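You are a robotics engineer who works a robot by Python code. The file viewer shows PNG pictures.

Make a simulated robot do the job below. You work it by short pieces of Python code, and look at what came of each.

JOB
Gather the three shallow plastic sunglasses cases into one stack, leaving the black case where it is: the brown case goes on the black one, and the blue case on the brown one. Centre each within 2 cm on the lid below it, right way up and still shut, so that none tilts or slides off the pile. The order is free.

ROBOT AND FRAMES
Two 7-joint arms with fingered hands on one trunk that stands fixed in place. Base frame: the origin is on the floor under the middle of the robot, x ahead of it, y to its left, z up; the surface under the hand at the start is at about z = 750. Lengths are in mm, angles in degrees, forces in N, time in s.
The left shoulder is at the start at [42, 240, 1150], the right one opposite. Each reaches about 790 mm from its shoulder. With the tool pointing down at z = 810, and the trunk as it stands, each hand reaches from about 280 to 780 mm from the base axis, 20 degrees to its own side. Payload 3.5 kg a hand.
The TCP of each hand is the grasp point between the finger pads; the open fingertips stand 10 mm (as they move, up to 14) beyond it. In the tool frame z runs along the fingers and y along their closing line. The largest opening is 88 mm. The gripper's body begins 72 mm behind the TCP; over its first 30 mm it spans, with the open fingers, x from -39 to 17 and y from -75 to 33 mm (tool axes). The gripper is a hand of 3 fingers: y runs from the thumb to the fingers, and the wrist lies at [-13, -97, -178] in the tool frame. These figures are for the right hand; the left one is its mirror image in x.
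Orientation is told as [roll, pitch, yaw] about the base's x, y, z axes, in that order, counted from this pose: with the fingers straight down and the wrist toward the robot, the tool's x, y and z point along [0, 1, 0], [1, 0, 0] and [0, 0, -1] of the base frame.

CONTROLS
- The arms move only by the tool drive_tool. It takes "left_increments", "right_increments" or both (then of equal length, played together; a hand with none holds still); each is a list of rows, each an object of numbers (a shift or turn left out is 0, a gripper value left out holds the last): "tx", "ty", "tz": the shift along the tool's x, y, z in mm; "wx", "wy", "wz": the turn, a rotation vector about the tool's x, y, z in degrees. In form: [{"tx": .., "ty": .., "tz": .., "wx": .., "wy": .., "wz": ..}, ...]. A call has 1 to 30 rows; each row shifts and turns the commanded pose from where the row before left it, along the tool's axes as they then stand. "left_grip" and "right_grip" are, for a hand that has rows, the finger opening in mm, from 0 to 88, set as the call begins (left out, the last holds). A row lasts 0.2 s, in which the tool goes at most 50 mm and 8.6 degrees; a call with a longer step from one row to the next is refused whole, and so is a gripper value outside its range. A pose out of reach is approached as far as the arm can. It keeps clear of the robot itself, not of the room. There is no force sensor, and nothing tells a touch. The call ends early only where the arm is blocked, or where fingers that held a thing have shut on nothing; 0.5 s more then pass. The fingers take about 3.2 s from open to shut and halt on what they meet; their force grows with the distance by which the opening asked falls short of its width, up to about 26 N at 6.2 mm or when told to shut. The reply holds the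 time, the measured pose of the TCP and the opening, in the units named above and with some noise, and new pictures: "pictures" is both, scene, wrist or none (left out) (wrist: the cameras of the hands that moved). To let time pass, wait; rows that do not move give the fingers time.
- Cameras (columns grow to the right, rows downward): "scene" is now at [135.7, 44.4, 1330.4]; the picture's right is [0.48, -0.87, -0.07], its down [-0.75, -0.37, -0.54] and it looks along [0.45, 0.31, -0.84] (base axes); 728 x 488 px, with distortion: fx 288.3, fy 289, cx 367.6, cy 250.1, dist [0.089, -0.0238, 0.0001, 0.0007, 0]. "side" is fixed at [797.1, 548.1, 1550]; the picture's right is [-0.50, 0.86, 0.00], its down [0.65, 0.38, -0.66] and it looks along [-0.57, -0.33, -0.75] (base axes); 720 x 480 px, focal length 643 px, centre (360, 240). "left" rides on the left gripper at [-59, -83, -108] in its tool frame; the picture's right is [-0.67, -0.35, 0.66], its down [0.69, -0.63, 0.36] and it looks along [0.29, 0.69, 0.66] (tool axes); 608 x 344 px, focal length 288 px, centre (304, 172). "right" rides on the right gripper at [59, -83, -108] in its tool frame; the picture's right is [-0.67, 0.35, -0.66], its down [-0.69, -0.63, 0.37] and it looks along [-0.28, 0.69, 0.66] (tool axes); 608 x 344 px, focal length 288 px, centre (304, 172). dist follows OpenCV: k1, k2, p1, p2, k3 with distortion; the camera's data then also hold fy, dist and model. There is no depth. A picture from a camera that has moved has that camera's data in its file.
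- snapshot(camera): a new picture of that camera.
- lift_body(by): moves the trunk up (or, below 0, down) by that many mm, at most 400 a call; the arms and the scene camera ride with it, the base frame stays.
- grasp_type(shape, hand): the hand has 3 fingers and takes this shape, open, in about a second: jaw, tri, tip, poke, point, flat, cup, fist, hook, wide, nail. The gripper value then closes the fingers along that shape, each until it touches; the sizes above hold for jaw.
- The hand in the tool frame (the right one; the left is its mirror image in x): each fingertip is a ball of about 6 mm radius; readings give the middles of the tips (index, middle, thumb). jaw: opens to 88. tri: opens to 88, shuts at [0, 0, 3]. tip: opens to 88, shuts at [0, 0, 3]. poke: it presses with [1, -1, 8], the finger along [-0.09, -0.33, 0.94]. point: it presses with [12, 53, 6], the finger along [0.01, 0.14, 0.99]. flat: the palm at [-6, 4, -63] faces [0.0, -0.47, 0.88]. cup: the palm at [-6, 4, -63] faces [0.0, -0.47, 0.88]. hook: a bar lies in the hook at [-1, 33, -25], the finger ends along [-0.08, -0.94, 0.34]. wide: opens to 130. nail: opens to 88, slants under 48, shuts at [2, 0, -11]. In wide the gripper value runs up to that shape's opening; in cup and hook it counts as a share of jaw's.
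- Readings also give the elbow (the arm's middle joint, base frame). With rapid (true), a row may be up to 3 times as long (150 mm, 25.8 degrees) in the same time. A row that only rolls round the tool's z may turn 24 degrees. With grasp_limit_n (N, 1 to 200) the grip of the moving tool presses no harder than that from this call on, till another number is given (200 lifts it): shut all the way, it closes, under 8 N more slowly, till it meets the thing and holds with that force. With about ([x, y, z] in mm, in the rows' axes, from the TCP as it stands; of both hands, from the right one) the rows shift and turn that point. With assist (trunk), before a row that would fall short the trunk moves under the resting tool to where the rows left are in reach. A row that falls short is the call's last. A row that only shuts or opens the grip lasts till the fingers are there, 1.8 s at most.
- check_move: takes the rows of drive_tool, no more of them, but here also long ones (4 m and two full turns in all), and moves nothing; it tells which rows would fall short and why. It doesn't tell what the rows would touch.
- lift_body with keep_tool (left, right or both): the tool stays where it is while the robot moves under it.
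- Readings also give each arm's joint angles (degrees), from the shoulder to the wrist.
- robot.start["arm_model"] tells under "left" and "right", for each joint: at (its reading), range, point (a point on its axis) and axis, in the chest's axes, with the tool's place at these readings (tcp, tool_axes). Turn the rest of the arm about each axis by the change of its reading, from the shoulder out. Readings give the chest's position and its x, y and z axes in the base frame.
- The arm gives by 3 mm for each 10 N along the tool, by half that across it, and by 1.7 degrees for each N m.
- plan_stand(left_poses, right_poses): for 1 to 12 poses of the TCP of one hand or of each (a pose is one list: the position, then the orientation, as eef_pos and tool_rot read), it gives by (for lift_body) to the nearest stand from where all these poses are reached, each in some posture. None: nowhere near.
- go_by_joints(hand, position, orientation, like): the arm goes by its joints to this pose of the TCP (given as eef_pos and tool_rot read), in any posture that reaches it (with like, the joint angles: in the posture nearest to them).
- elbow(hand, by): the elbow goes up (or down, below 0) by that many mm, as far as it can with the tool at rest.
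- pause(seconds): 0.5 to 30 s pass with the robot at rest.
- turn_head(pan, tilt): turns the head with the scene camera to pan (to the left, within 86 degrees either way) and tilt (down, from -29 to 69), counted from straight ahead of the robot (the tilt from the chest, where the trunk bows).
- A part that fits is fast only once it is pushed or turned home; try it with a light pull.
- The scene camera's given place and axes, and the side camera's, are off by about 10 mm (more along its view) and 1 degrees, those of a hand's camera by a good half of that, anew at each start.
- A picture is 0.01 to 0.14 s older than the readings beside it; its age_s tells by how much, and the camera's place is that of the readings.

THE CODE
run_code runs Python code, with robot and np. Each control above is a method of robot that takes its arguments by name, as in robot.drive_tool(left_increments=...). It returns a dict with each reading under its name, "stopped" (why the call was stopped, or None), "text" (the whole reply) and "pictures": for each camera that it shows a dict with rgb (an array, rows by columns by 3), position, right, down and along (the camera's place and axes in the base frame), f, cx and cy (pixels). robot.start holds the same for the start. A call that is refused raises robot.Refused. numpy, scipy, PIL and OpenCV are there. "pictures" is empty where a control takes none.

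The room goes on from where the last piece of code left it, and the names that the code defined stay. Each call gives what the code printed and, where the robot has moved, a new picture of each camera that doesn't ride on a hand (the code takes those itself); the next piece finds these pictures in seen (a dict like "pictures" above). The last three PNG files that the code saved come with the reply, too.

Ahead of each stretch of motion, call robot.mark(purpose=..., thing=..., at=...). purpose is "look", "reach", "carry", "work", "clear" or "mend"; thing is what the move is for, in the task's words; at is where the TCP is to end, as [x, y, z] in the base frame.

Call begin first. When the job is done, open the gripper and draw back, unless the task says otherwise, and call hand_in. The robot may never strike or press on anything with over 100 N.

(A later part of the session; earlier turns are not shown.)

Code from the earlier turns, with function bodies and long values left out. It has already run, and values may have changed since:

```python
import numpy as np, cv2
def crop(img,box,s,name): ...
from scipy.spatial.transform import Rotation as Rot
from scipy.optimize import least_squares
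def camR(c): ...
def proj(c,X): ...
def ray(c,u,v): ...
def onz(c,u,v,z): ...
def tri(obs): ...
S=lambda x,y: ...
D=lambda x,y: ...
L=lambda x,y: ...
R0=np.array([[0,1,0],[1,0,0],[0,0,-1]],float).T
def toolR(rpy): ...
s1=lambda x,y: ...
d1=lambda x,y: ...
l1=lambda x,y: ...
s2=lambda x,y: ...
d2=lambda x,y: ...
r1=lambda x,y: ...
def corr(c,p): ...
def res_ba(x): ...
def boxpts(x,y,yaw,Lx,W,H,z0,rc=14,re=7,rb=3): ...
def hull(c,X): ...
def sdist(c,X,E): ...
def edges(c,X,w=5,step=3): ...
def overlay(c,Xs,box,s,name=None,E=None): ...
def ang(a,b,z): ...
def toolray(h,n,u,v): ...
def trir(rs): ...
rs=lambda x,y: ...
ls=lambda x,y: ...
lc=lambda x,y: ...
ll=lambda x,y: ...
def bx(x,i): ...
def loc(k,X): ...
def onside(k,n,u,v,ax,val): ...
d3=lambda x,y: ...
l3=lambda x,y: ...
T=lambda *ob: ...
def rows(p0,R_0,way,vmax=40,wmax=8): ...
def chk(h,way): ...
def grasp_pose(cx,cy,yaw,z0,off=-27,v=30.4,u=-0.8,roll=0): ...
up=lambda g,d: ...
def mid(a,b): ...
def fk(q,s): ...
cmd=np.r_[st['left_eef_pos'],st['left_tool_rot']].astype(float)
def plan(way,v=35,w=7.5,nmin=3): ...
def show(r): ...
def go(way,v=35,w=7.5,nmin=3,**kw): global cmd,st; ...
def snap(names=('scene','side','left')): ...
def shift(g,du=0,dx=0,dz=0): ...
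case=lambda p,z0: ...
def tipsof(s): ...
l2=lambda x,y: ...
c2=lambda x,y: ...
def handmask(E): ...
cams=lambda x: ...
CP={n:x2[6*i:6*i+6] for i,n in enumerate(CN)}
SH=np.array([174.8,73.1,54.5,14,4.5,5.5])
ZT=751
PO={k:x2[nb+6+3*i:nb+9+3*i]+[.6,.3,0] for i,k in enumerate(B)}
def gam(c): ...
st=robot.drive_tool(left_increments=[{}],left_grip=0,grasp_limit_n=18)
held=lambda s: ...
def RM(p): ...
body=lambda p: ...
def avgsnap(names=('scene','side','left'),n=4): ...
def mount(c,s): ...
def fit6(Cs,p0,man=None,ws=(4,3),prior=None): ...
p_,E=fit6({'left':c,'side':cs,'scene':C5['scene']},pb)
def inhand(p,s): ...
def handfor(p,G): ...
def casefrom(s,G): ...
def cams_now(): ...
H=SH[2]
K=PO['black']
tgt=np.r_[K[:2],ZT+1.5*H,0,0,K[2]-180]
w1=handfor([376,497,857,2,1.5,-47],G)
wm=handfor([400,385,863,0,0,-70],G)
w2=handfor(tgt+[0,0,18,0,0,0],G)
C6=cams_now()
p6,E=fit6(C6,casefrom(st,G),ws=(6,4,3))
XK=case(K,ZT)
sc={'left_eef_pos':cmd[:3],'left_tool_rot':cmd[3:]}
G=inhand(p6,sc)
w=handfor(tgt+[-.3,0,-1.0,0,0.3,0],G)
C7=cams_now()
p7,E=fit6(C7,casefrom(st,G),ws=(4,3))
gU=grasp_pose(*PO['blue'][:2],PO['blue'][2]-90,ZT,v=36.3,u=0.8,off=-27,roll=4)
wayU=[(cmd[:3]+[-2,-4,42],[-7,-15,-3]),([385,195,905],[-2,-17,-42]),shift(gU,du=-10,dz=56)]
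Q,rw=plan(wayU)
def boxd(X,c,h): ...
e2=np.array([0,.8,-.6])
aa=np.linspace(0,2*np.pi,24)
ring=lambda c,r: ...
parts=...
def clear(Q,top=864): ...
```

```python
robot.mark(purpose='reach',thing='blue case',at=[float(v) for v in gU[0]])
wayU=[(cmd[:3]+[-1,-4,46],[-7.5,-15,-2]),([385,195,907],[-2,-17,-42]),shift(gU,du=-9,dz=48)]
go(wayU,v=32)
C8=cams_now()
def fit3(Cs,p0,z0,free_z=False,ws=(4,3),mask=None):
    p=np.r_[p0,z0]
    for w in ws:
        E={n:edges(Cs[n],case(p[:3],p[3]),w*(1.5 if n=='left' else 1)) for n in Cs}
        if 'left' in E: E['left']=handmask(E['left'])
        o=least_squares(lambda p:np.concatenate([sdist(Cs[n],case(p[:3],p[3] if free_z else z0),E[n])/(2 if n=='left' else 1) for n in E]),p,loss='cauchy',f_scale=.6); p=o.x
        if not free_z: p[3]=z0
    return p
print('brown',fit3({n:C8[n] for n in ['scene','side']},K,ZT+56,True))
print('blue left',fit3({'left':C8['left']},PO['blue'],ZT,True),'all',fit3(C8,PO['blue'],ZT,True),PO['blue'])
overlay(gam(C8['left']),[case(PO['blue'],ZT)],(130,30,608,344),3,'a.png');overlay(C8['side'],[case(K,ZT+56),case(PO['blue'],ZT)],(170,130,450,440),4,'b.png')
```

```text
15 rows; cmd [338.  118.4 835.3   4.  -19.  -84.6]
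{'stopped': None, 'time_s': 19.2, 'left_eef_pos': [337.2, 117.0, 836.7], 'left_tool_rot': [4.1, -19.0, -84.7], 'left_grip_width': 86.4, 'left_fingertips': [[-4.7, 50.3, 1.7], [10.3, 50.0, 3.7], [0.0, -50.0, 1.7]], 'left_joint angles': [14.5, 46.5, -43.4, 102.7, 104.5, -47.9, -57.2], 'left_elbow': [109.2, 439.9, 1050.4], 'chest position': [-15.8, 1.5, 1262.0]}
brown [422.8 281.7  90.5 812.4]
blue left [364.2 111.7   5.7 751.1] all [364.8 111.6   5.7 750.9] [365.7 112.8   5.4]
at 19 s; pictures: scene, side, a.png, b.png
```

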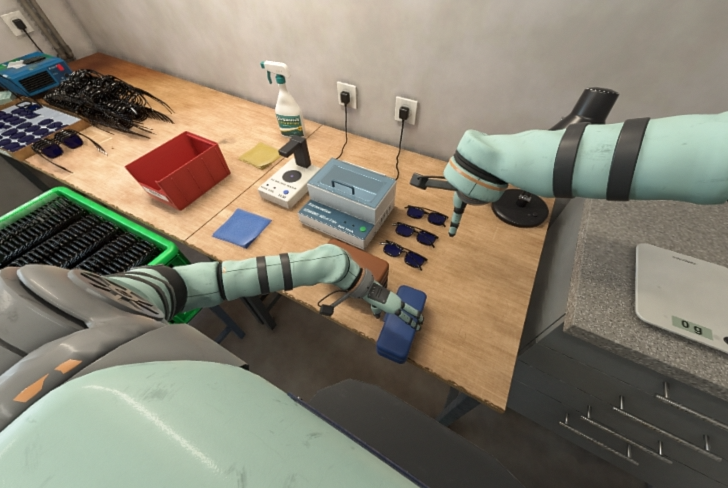

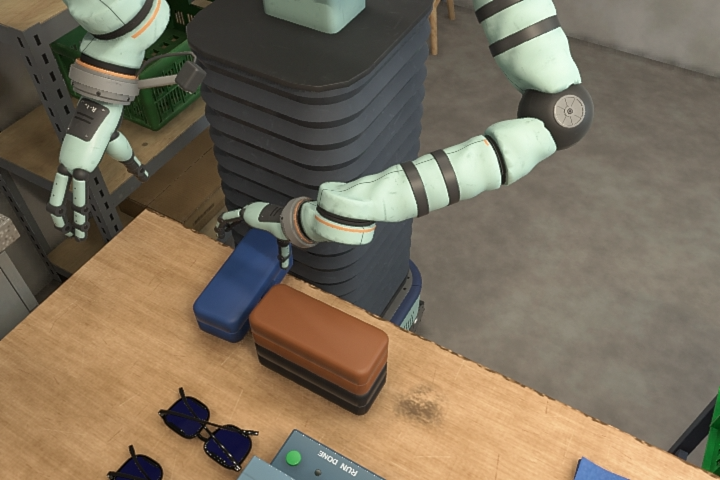

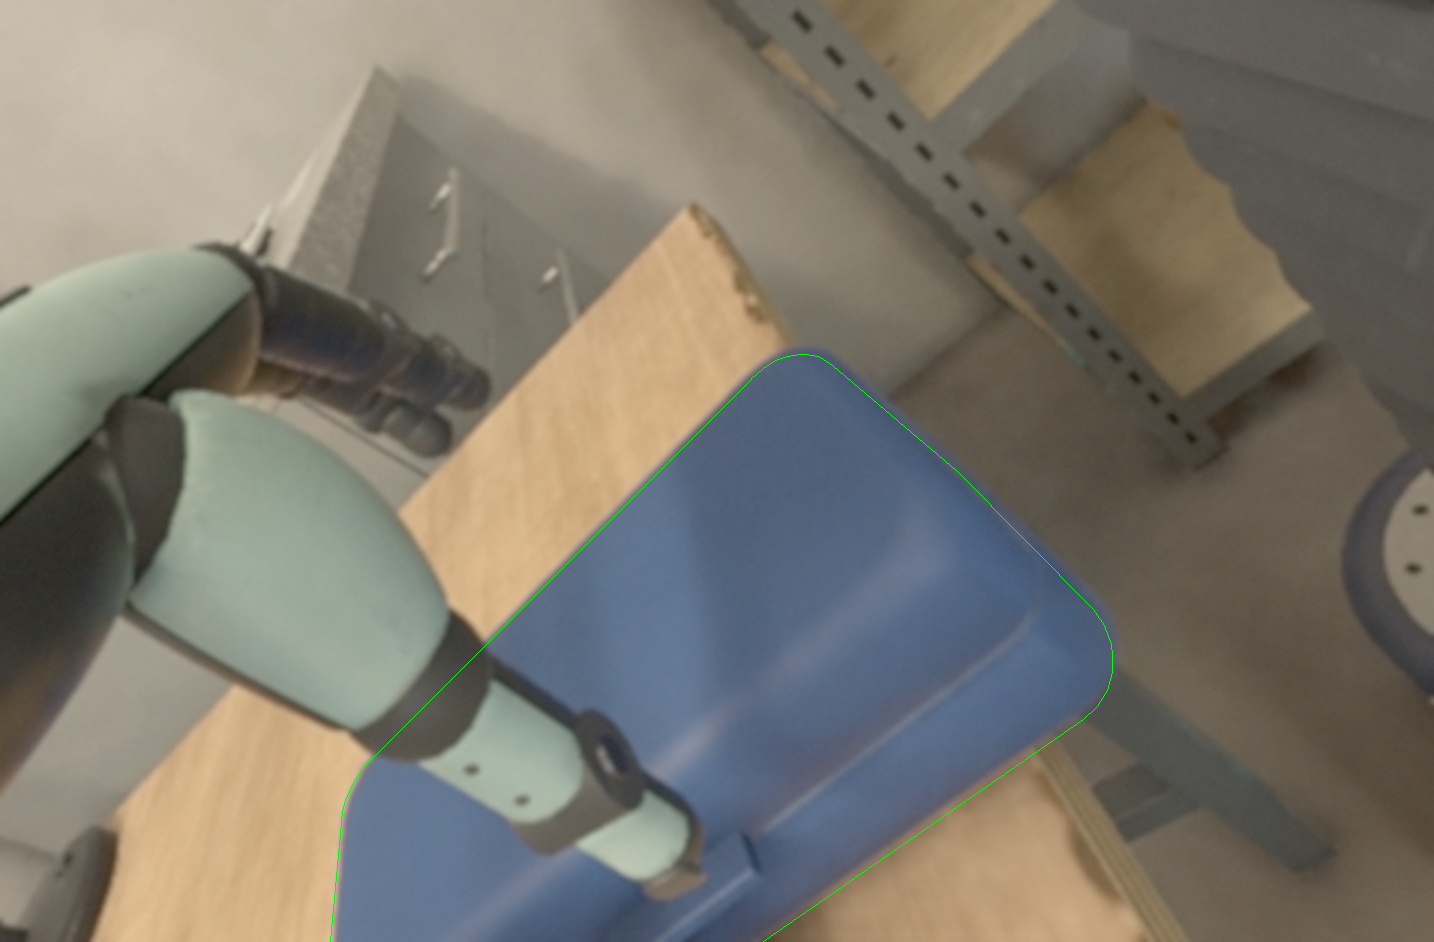

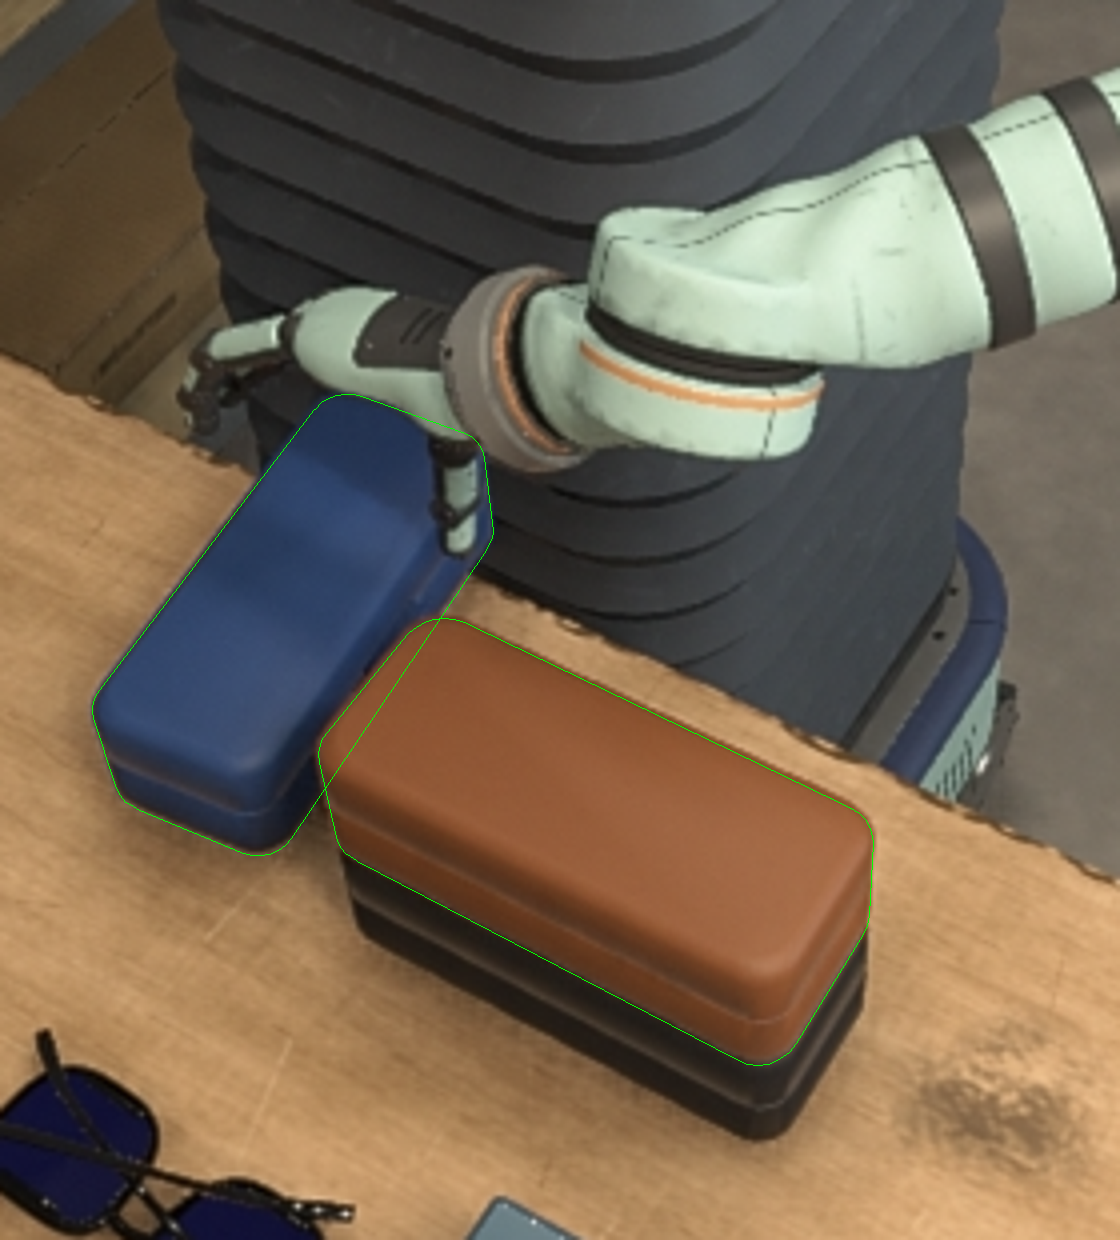

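```python
PO['blue']=np.array([364.8,111.8,5.6])
gU=grasp_pose(365.2,112.4,5.6-90,ZT,v=35.5,u=0.5,off=-26.5,roll=4)
robot.mark(purpose='reach',thing='blue case',at=[float(v) for v in gU[0]])
go([shift(gU,du=-0.5,dz=20),gU],v=14)
C9=cams_now()
print([loc('blue',t) for t in tipsof(st)])
overlay(gam(C9['left']),[case(PO['blue'],ZT)],(130,30,608,344),3,'a.png');overlay(C9['side'],[case(PO['blue'],ZT)],(170,170,400,380),5,'b.png')
```

```text
6 rows; cmd [338.9 109.3 786.5   4.  -19.  -84.4]
{'stopped': None, 'time_s': 20.6, 'left_eef_pos': [338.7, 108.6, 786.9], 'left_tool_rot': [4.0, -19.0, -84.7], 'left_grip_width': 86.4, 'left_fingertips': [[-4.7, 50.3, 1.7], [10.3, 50.0, 3.7], [0.0, -50.0, 1.7]], 'left_joint angles': [13.6, 39.6, -44.1, 92.0, 106.3, -47.9, -66.9], 'left_elbow': [103.7, 412.2, 1026.5], 'chest position': [-15.8, 1.4, 1262.0]}
[array([-31.1, -48.8,  50.4]), array([-16. , -48.9,  49.4]), array([-25.9,  46.1,  18. ])]
at 21 s; pictures: scene, side, a.png, b.png
```

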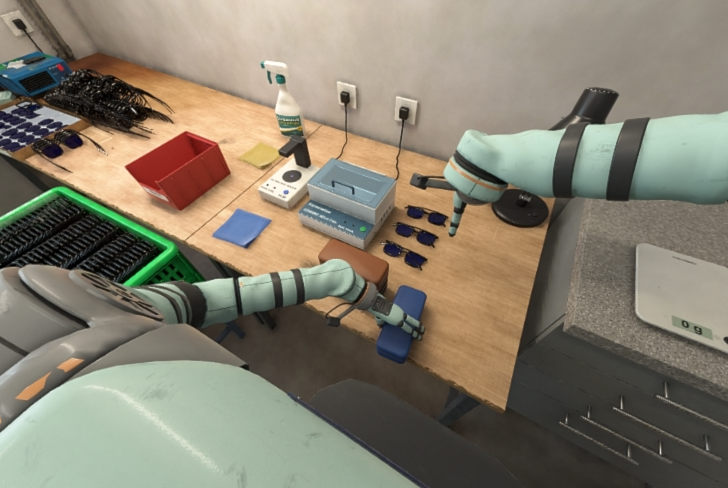

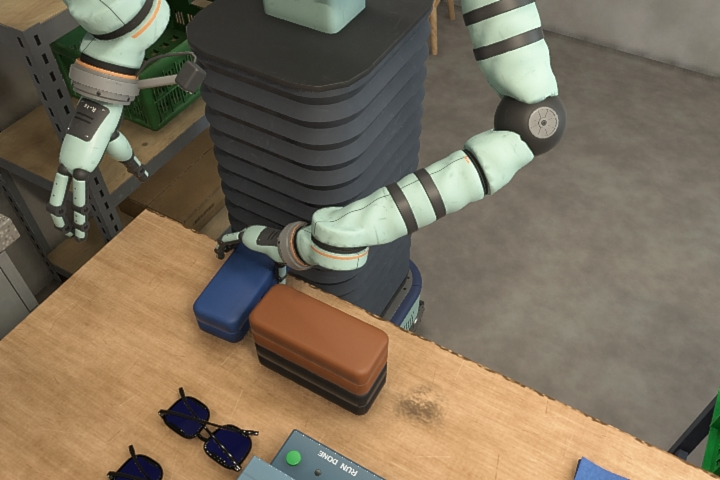

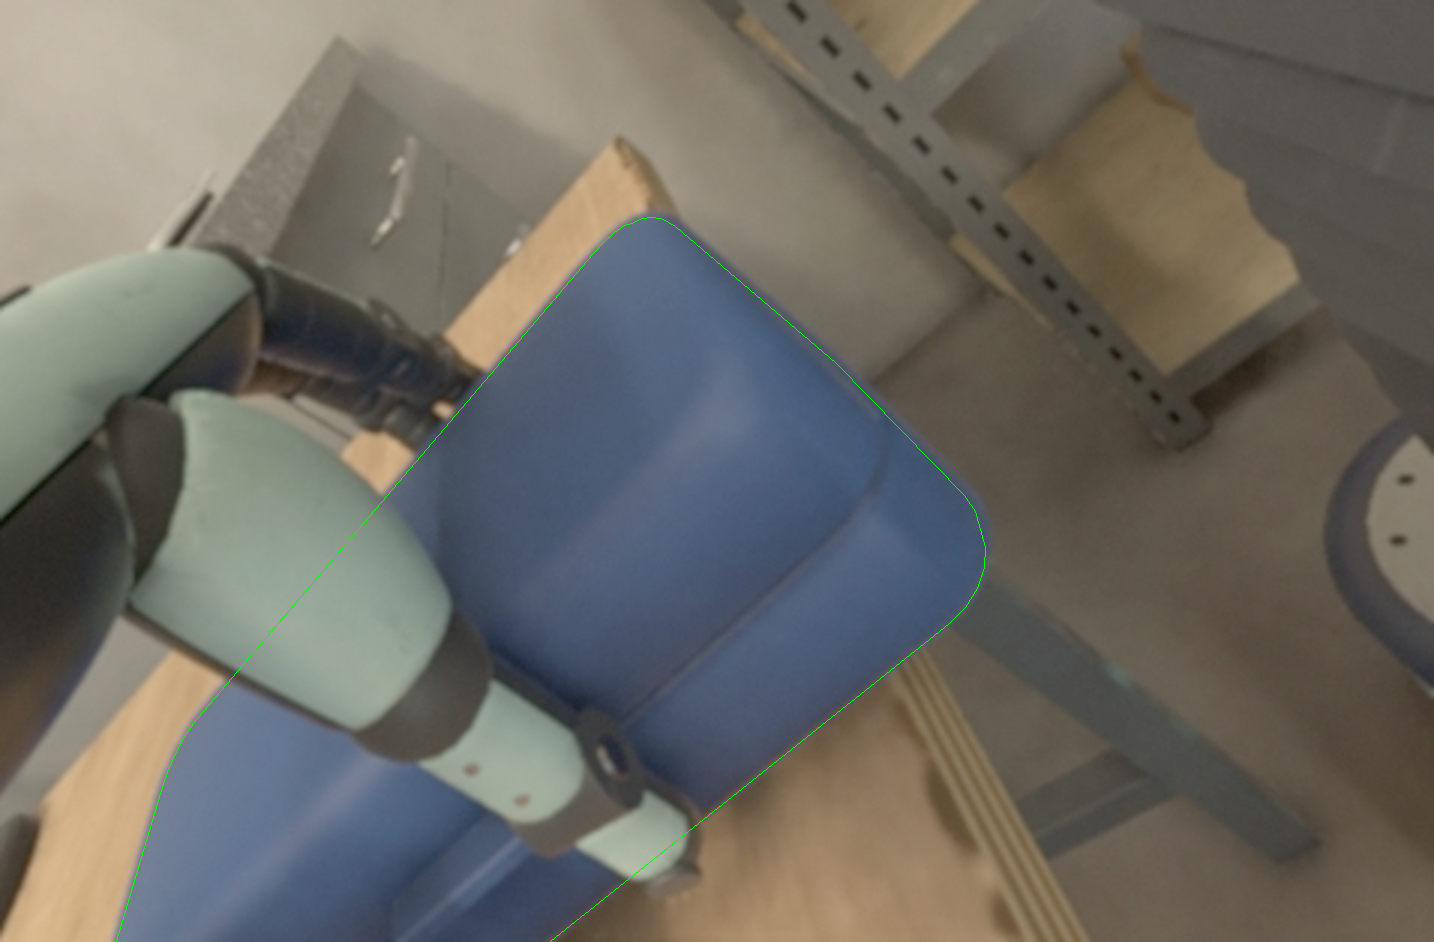

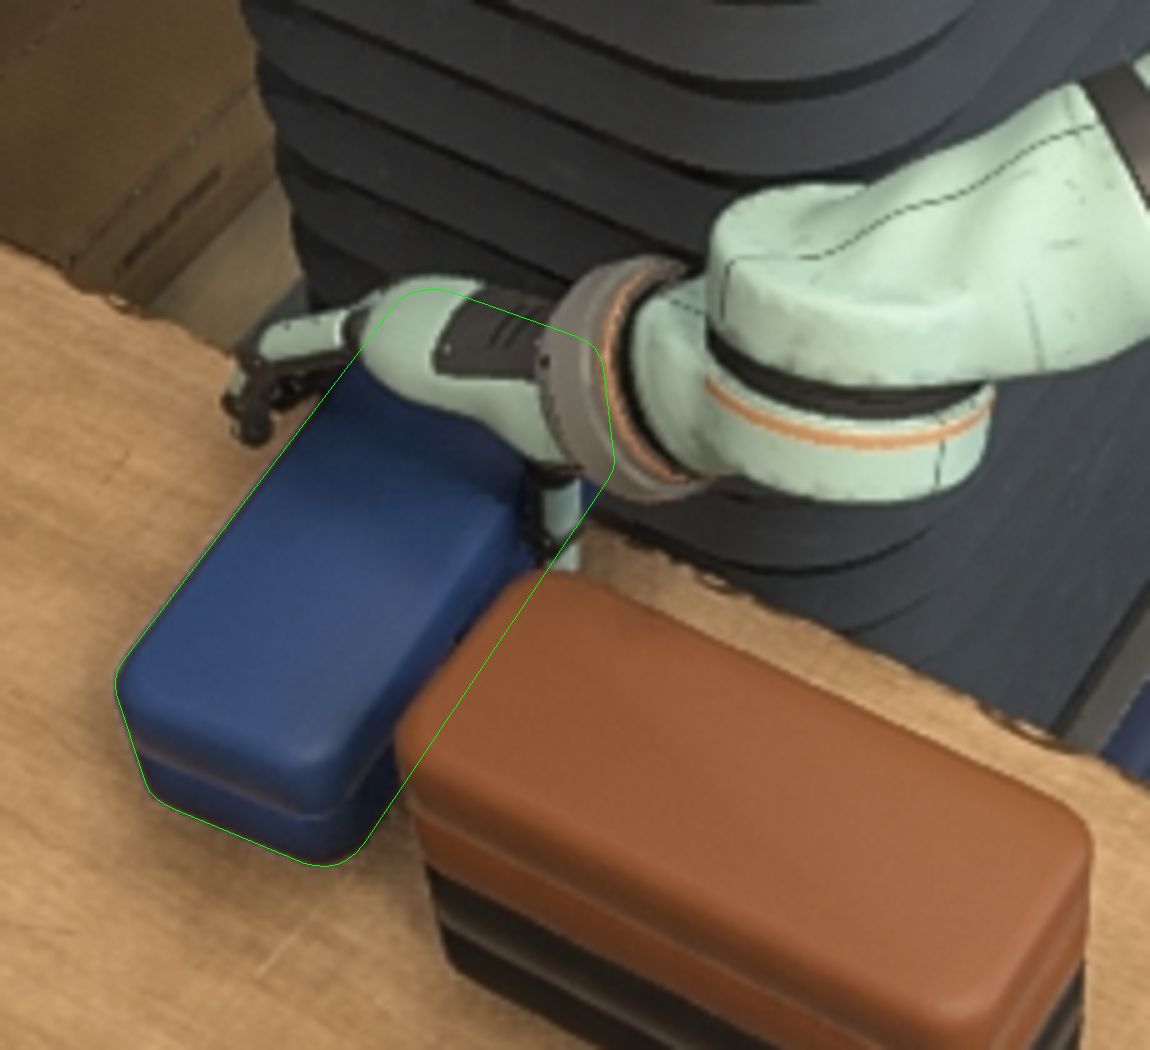

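```python
st=robot.drive_tool(left_increments=[{}],left_grip=0,grasp_limit_n=18); show(st)
print([loc('blue',t) for t in tipsof(st)])
assert 70<st['left_grip_width']<84
pu0=np.r_[PO['blue'][:2],ZT+H/2,0,0,PO['blue'][2]-180]
G=inhand(pu0,st)
tgt2=np.r_[421.3,280.5,835.3+57,0,0,-89.6]
robot.mark(purpose='carry',thing='blue case',at=[float(v) for v in handfor(tgt2,G)[0]])
go([up(gU,30)],v=14)
C10=cams_now()
p10,E=fit6(C10,casefrom(st,G),ws=(9,7,5,4,3)); print('pred',casefrom(st,G))
print('tips in case',(tipsof(st)-p10[:3])@RM(p10)+[0,0,H/2],'lowest',body(p10)[:,2].min())
overlay(gam(C10['left']),[body(p10)],(130,30,608,344),3,'a.png');overlay(C10['side'],[body(p10)],(170,170,400,380),5,'b.png');overlay(C10['scene'],[body(p10)],(320,240,460,390),6,'c.png')
```

```text
{'stopped': None, 'time_s': 22.1, 'left_eef_pos': [338.9, 108.1, 788.6], 'left_tool_rot': [4.0, -19.0, -84.7], 'left_grip_width': 77.5, 'left_fingertips': [[-5.1, 45.0, 4.0], [9.4, 40.4, 4.3], [-0.5, -44.8, 2.5]], 'left_joint angles': [13.7, 39.7, -44.1, 92.3, 106.2, -47.9, -66.6], 'left_elbow': [104.8, 412.1, 1027.8], 'chest position': [-16.2, 1.6, 1262.1]}
[array([-31.2, -45.1,  48.1]), array([-16.7, -40.6,  47.3]), array([-26.2,  40.4,  20.6])]
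5 rows; cmd [338.9 109.3 816.5   4.  -19.  -84.4]
{'stopped': None, 'time_s': 24.1, 'left_eef_pos': [339.1, 108.9, 817.0], 'left_tool_rot': [4.0, -19.0, -84.7], 'left_grip_width': 77.9, 'left_fingertips': [[-5.1, 45.0, 4.0], [9.8, 40.1, 4.3], [0.2, -46.0, 2.4]], 'left_joint angles': [14.5, 43.2, -44.2, 98.5, 104.1, -47.5, -60.1], 'left_elbow': [107.8, 429.0, 1042.9], 'chest position': [-15.7, 1.5, 1262.0]}
fit [ 365.   112.8  807.    -0.3    1.5 -174.2] 0.25152305841697853
pred [ 365.   112.6  806.6    0.     0.  -174.4]
tips in case [[ 30.7  45.1  48.8]
 [ 15.8  40.3  47.5]
 [ 25.6 -41.5  20.5]] lowest 777.5309455027491
at 24 s; pictures: scene, side, a.png, b.png, c.png
```

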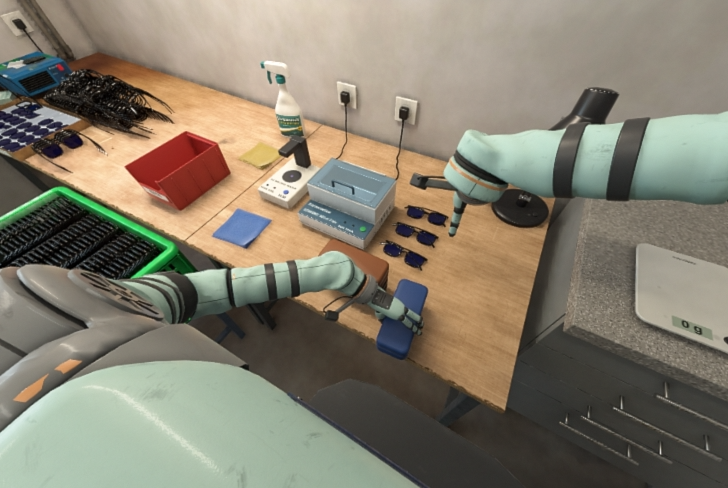

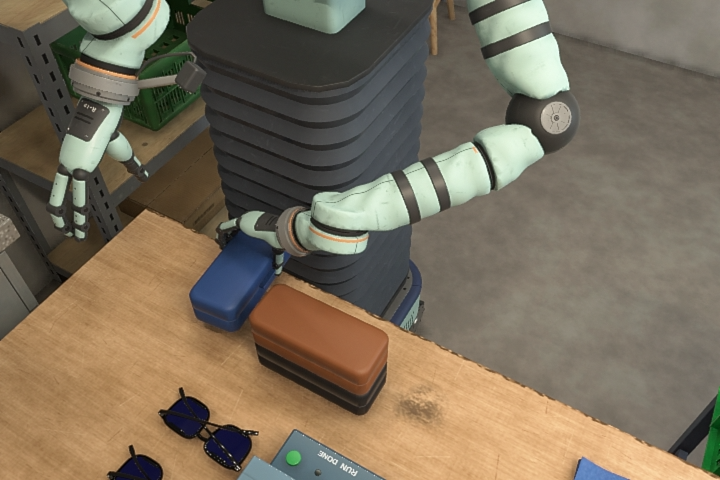

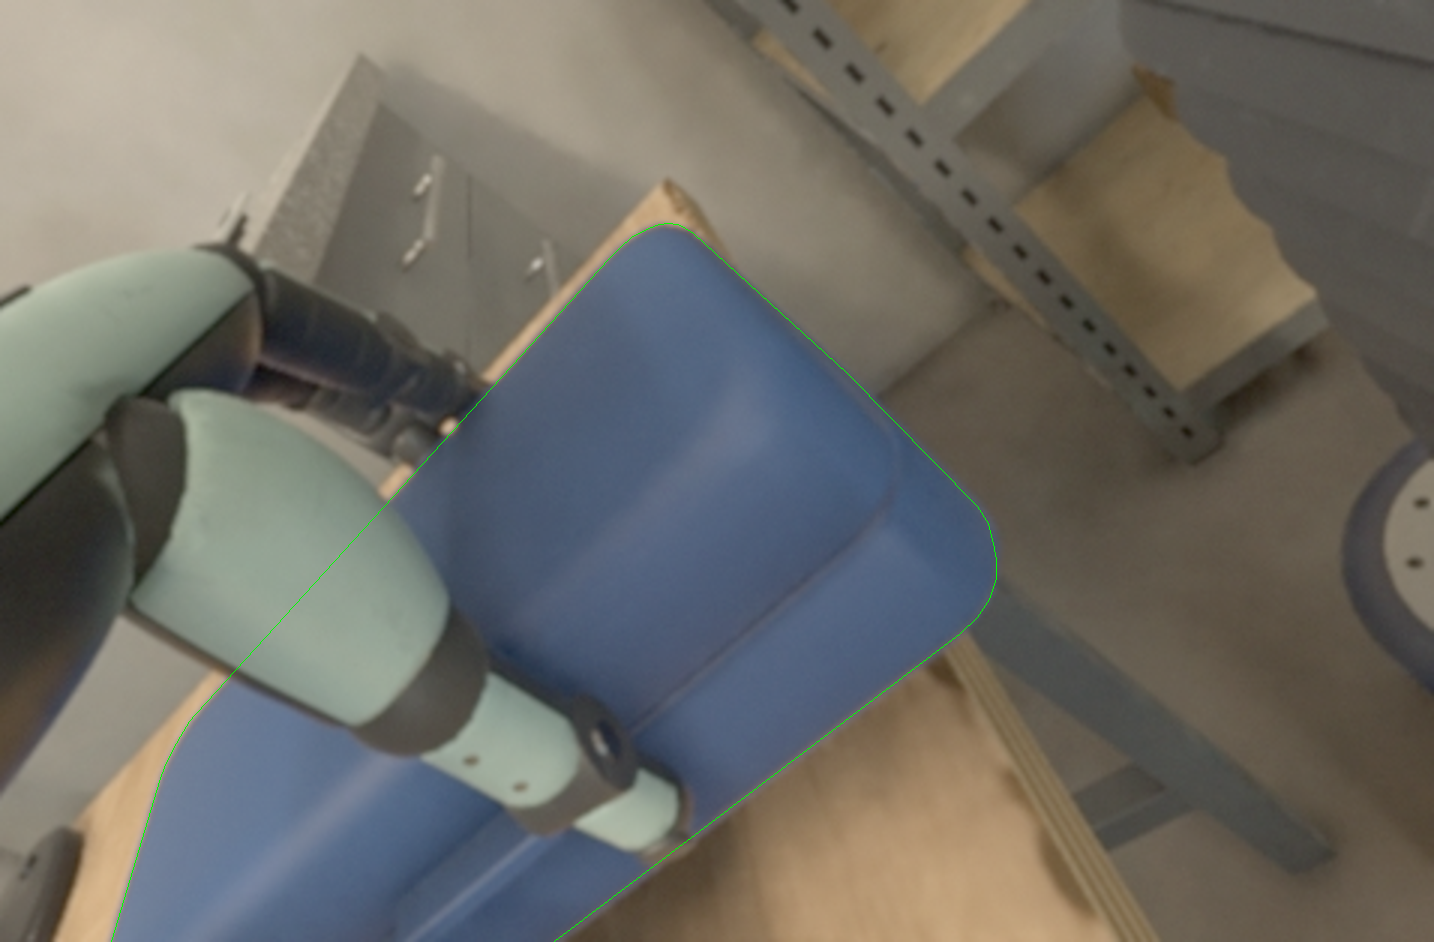

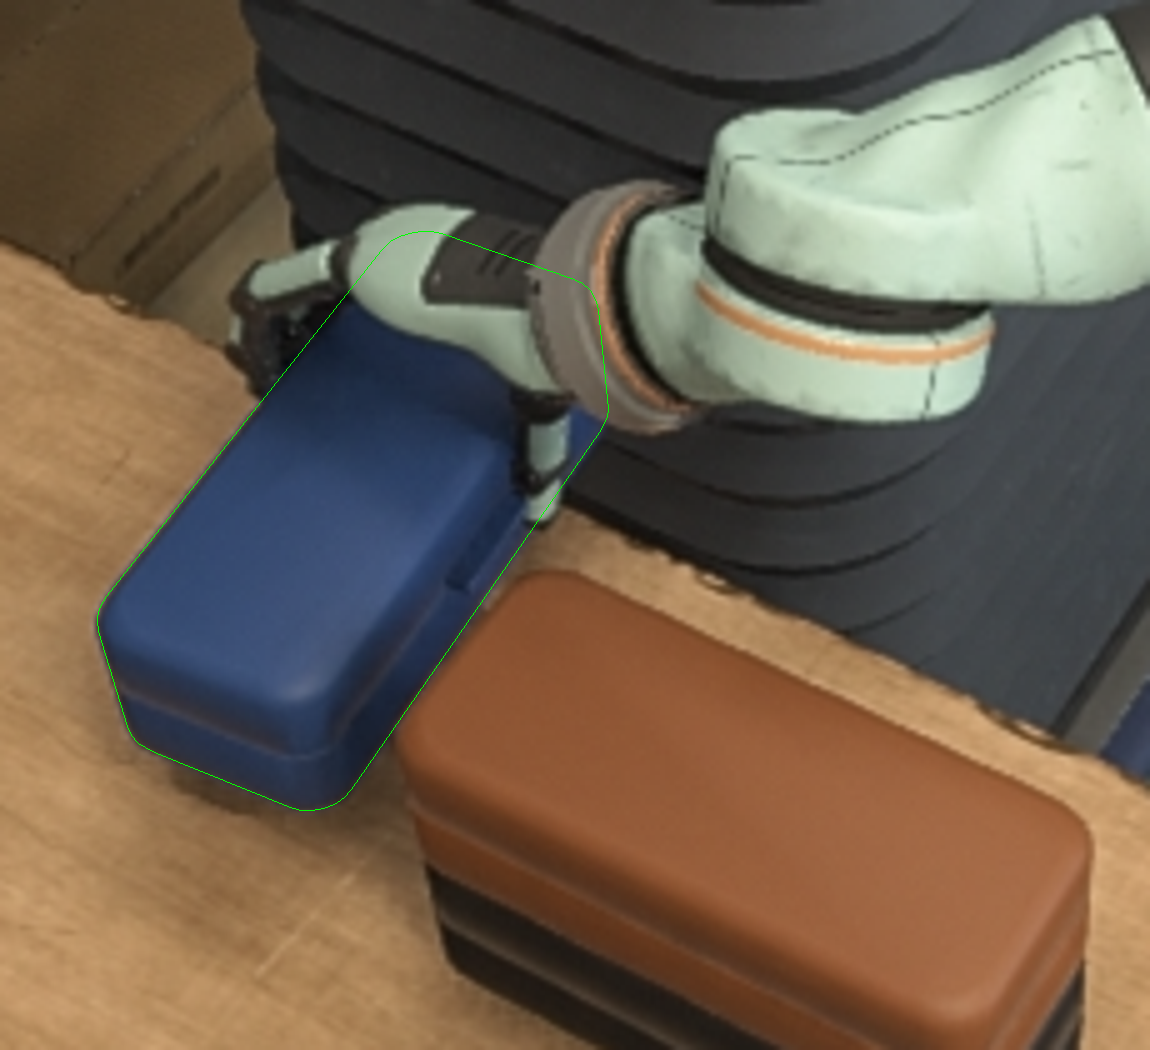

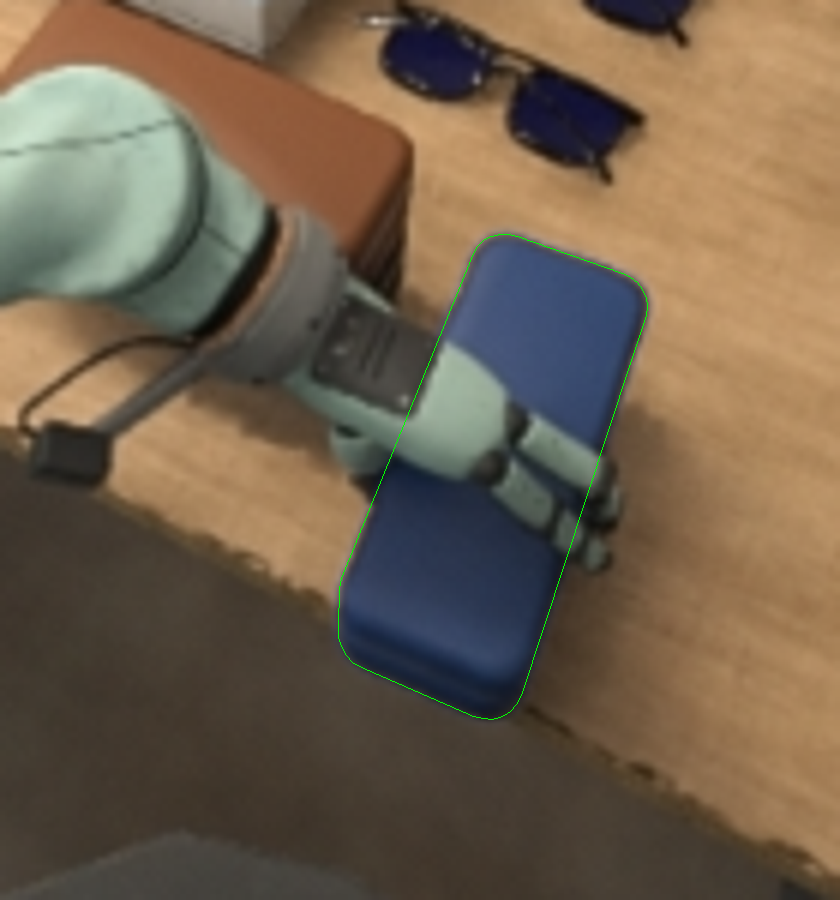

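```python
G=inhand(p10,st)
way=[handfor([368,117,900,0,1,-172],G),handfor([395,185,928,0,0,-138],G),handfor(tgt2+[0.6,0,21,0,0,0],G)]
Q,rw=plan(way,v=30,w=6.5)
cl=[boxd(body(casefrom({'left_eef_pos':q[:3],'left_tool_rot':q[3:]},G)),np.array([421,280,808]),np.array([37,88,58])).min() for q in Q]; print(np.array(cl))
assert min(cl)>15
robot.mark(purpose='carry',thing='blue case',at=[float(v) for v in handfor(tgt2,G)[0]])
go(way,v=30,w=6.5)
C11=cams_now()
p11,E=fit6(C11,casefrom(st,G),ws=(6,4,3)); print('pred',casefrom(st,G))
print('tips in case',(tipsof(st)-p11[:3])@RM(p11)+[0,0,H/2],'lowest',body(p11)[:,2].min())
XB=body(np.r_[421.3,280.5,835.3,0,0,-89.6])
overlay(gam(C11['left']),[body(p11),XB],(130,30,608,344),3,'a.png');overlay(C11['side'],[body(p11),XB,XK],(210,220,420,440),5,'b.png')
```

```text
[34.4 33.9 32.4 31.4 25.1 27.4 31.1 33.5 34.7 34.7 34.6 34.  32.9 31.
 28.  24.6 21.7 20. ]
18 rows; cmd [423.3 254.7 924.    2.4 -19.3   0.4]
{'stopped': None, 'time_s': 28.1, 'left_eef_pos': [423.4, 252.4, 923.7], 'left_tool_rot': [2.5, -19.4, 0.6], 'left_grip_width': 77.8, 'left_fingertips': [[-5.1, 45.0, 4.0], [9.8, 40.1, 4.3], [0.2, -46.0, 2.4]], 'left_joint angles': [-5.0, 22.5, -11.9, 125.4, 17.2, -70.9, 44.1], 'left_elbow': [9.0, 349.1, 982.1], 'chest position': [-16.1, 1.3, 1262.0]}
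fit [420.2 277.7 913.4   0.8  -0.1 -88.8] 0.2769142829290274
pred [422.  278.2 913.1   0.1   0.1 -89.4]
tips in case [[ 30.8  46.7  47.8]
 [ 15.8  42.1  46.6]
 [ 24.5 -40.   20.5]] lowest 885.5972629149198
at 28 s; pictures: scene, side, a.png, b.png
```

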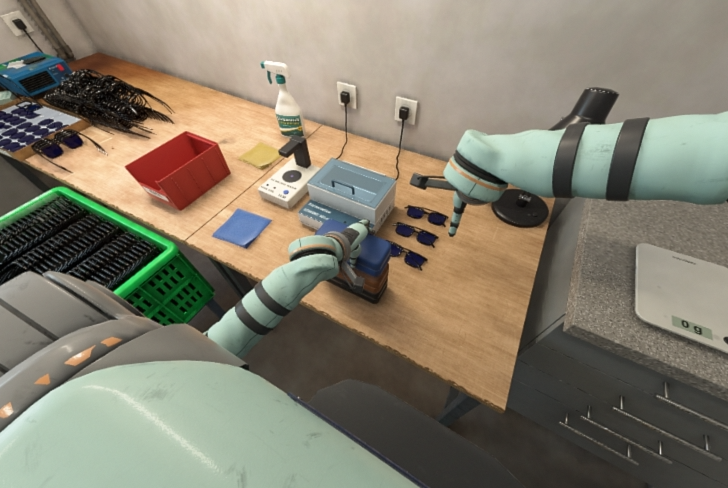

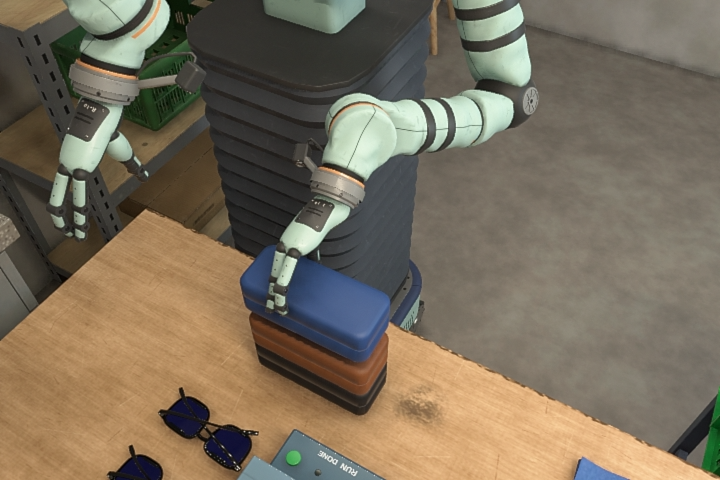

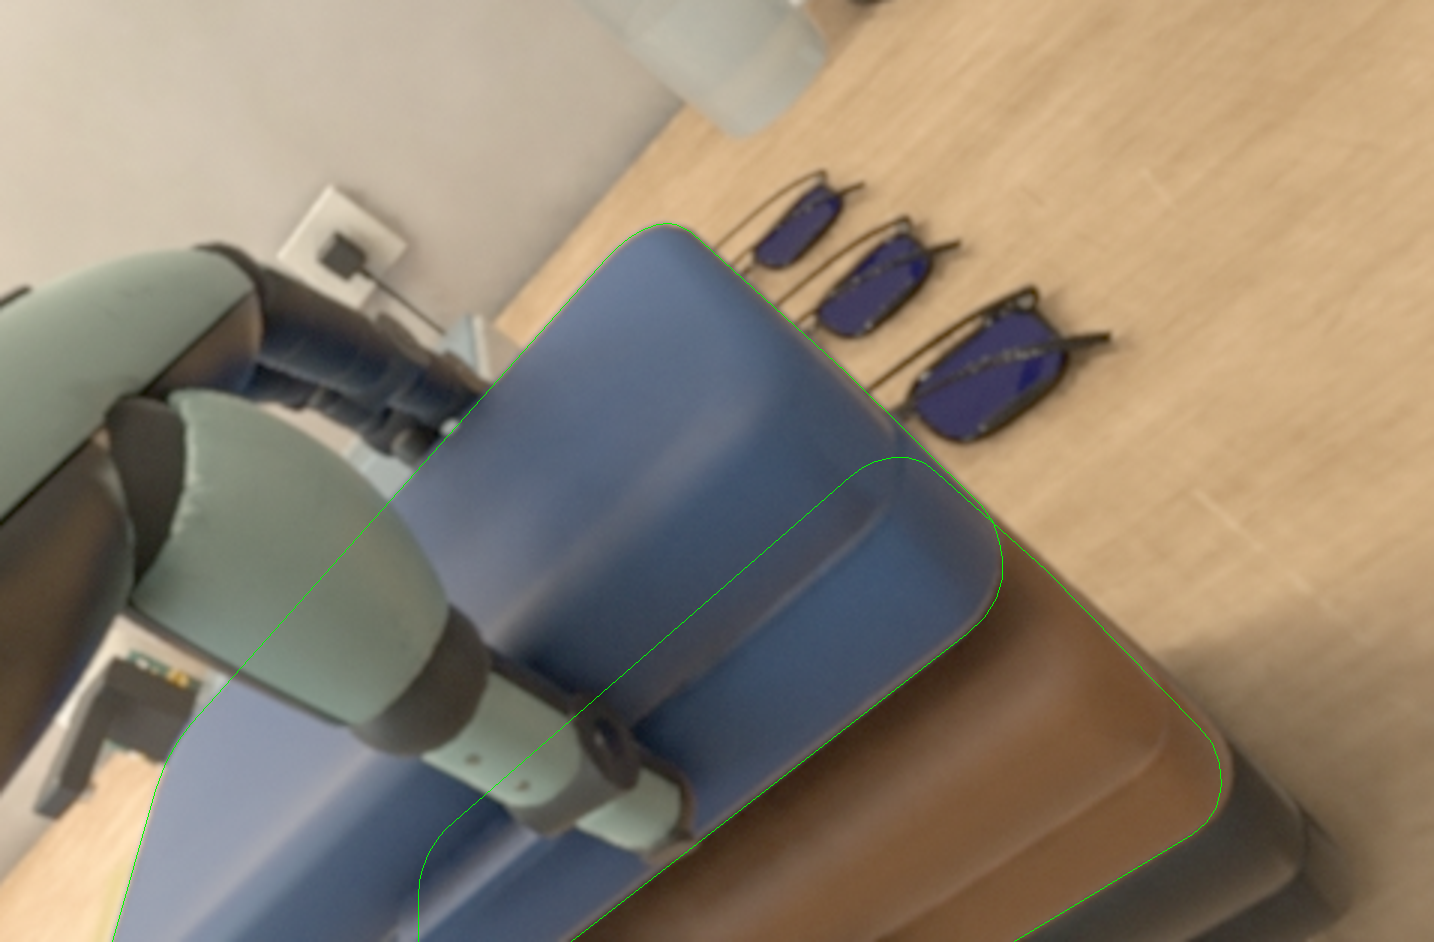

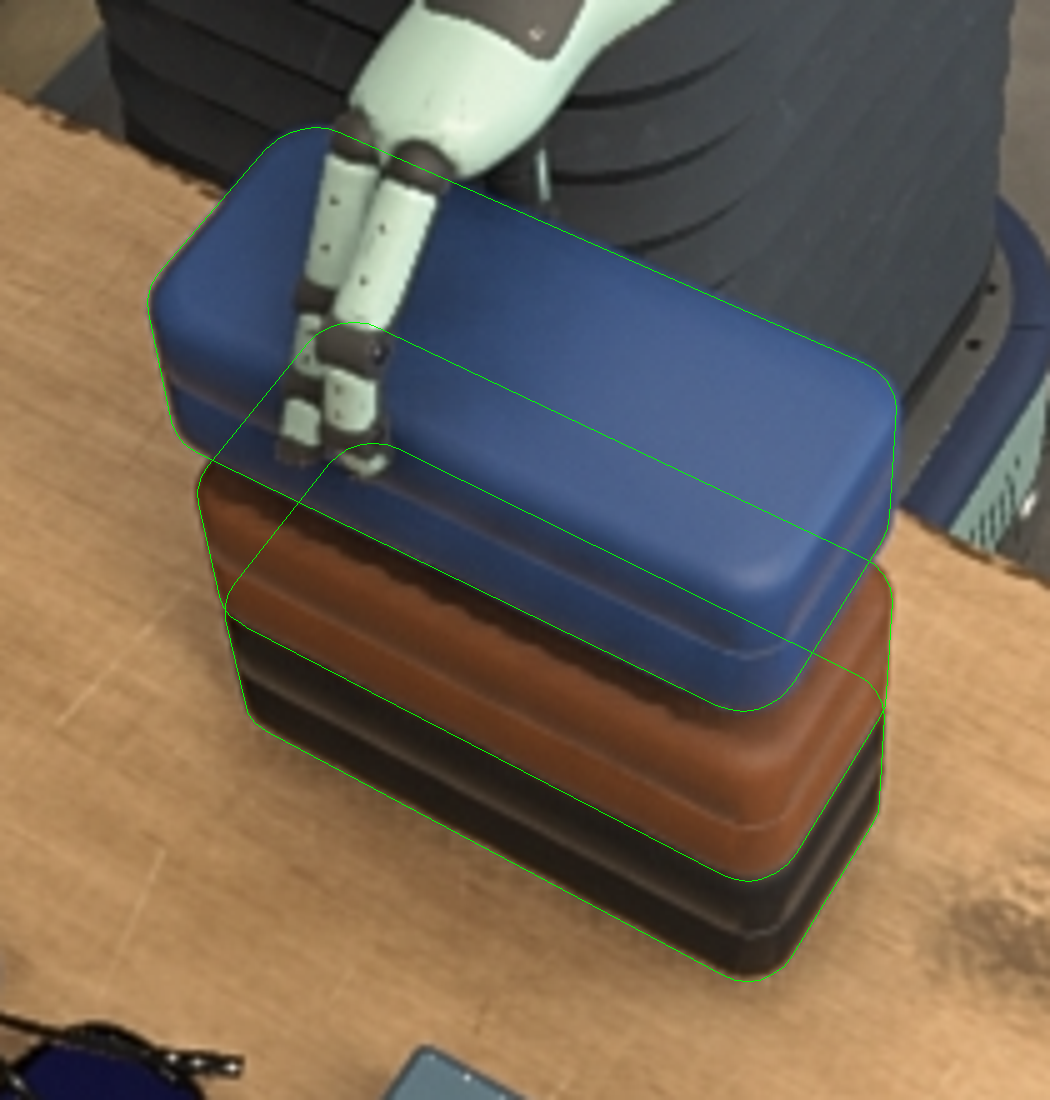

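```python
G=inhand(p11,{'left_eef_pos':cmd[:3],'left_tool_rot':cmd[3:]})
w=handfor([420.6,279.4,891.6,0.4,0,-89.4],G)
robot.mark(purpose='carry',thing='blue case',at=[float(v) for v in w[0]])
go([w],v=9)
C12=cams_now()
p12,E=fit6(C12,casefrom(st,G),ws=(4,3)); print('pred',casefrom(st,G))
overlay(gam(C12['left']),[],(130,30,608,344),3,'a.png');overlay(C12['side'],[],(210,220,420,440),5,'b.png')
```

```text
5 rows; cmd [423.5 256.4 902.1   2.5 -18.9  -0.2]
{'stopped': None, 'time_s': 29.6, 'left_eef_pos': [420.7, 253.2, 903.0], 'left_tool_rot': [2.5, -18.8, -0.4], 'left_grip_width': 77.8, 'left_fingertips': [[-5.1, 45.0, 4.0], [9.8, 40.1, 4.3], [-1.5, -46.5, 3.7]], 'left_joint angles': [-5.9, 23.2, -12.8, 122.1, 15.6, -65.9, 43.0], 'left_elbow': [5.6, 351.3, 984.5], 'chest position': [-16.1, 1.3, 1262.0]}
fit [419.7 278.7 892.4   0.4   0.2 -89.8] 0.2976423219046751
pred [417.9 276.2 892.5   0.3  -0.  -89.6]
at 30 s; pictures: scene, side, a.png, b.png
```

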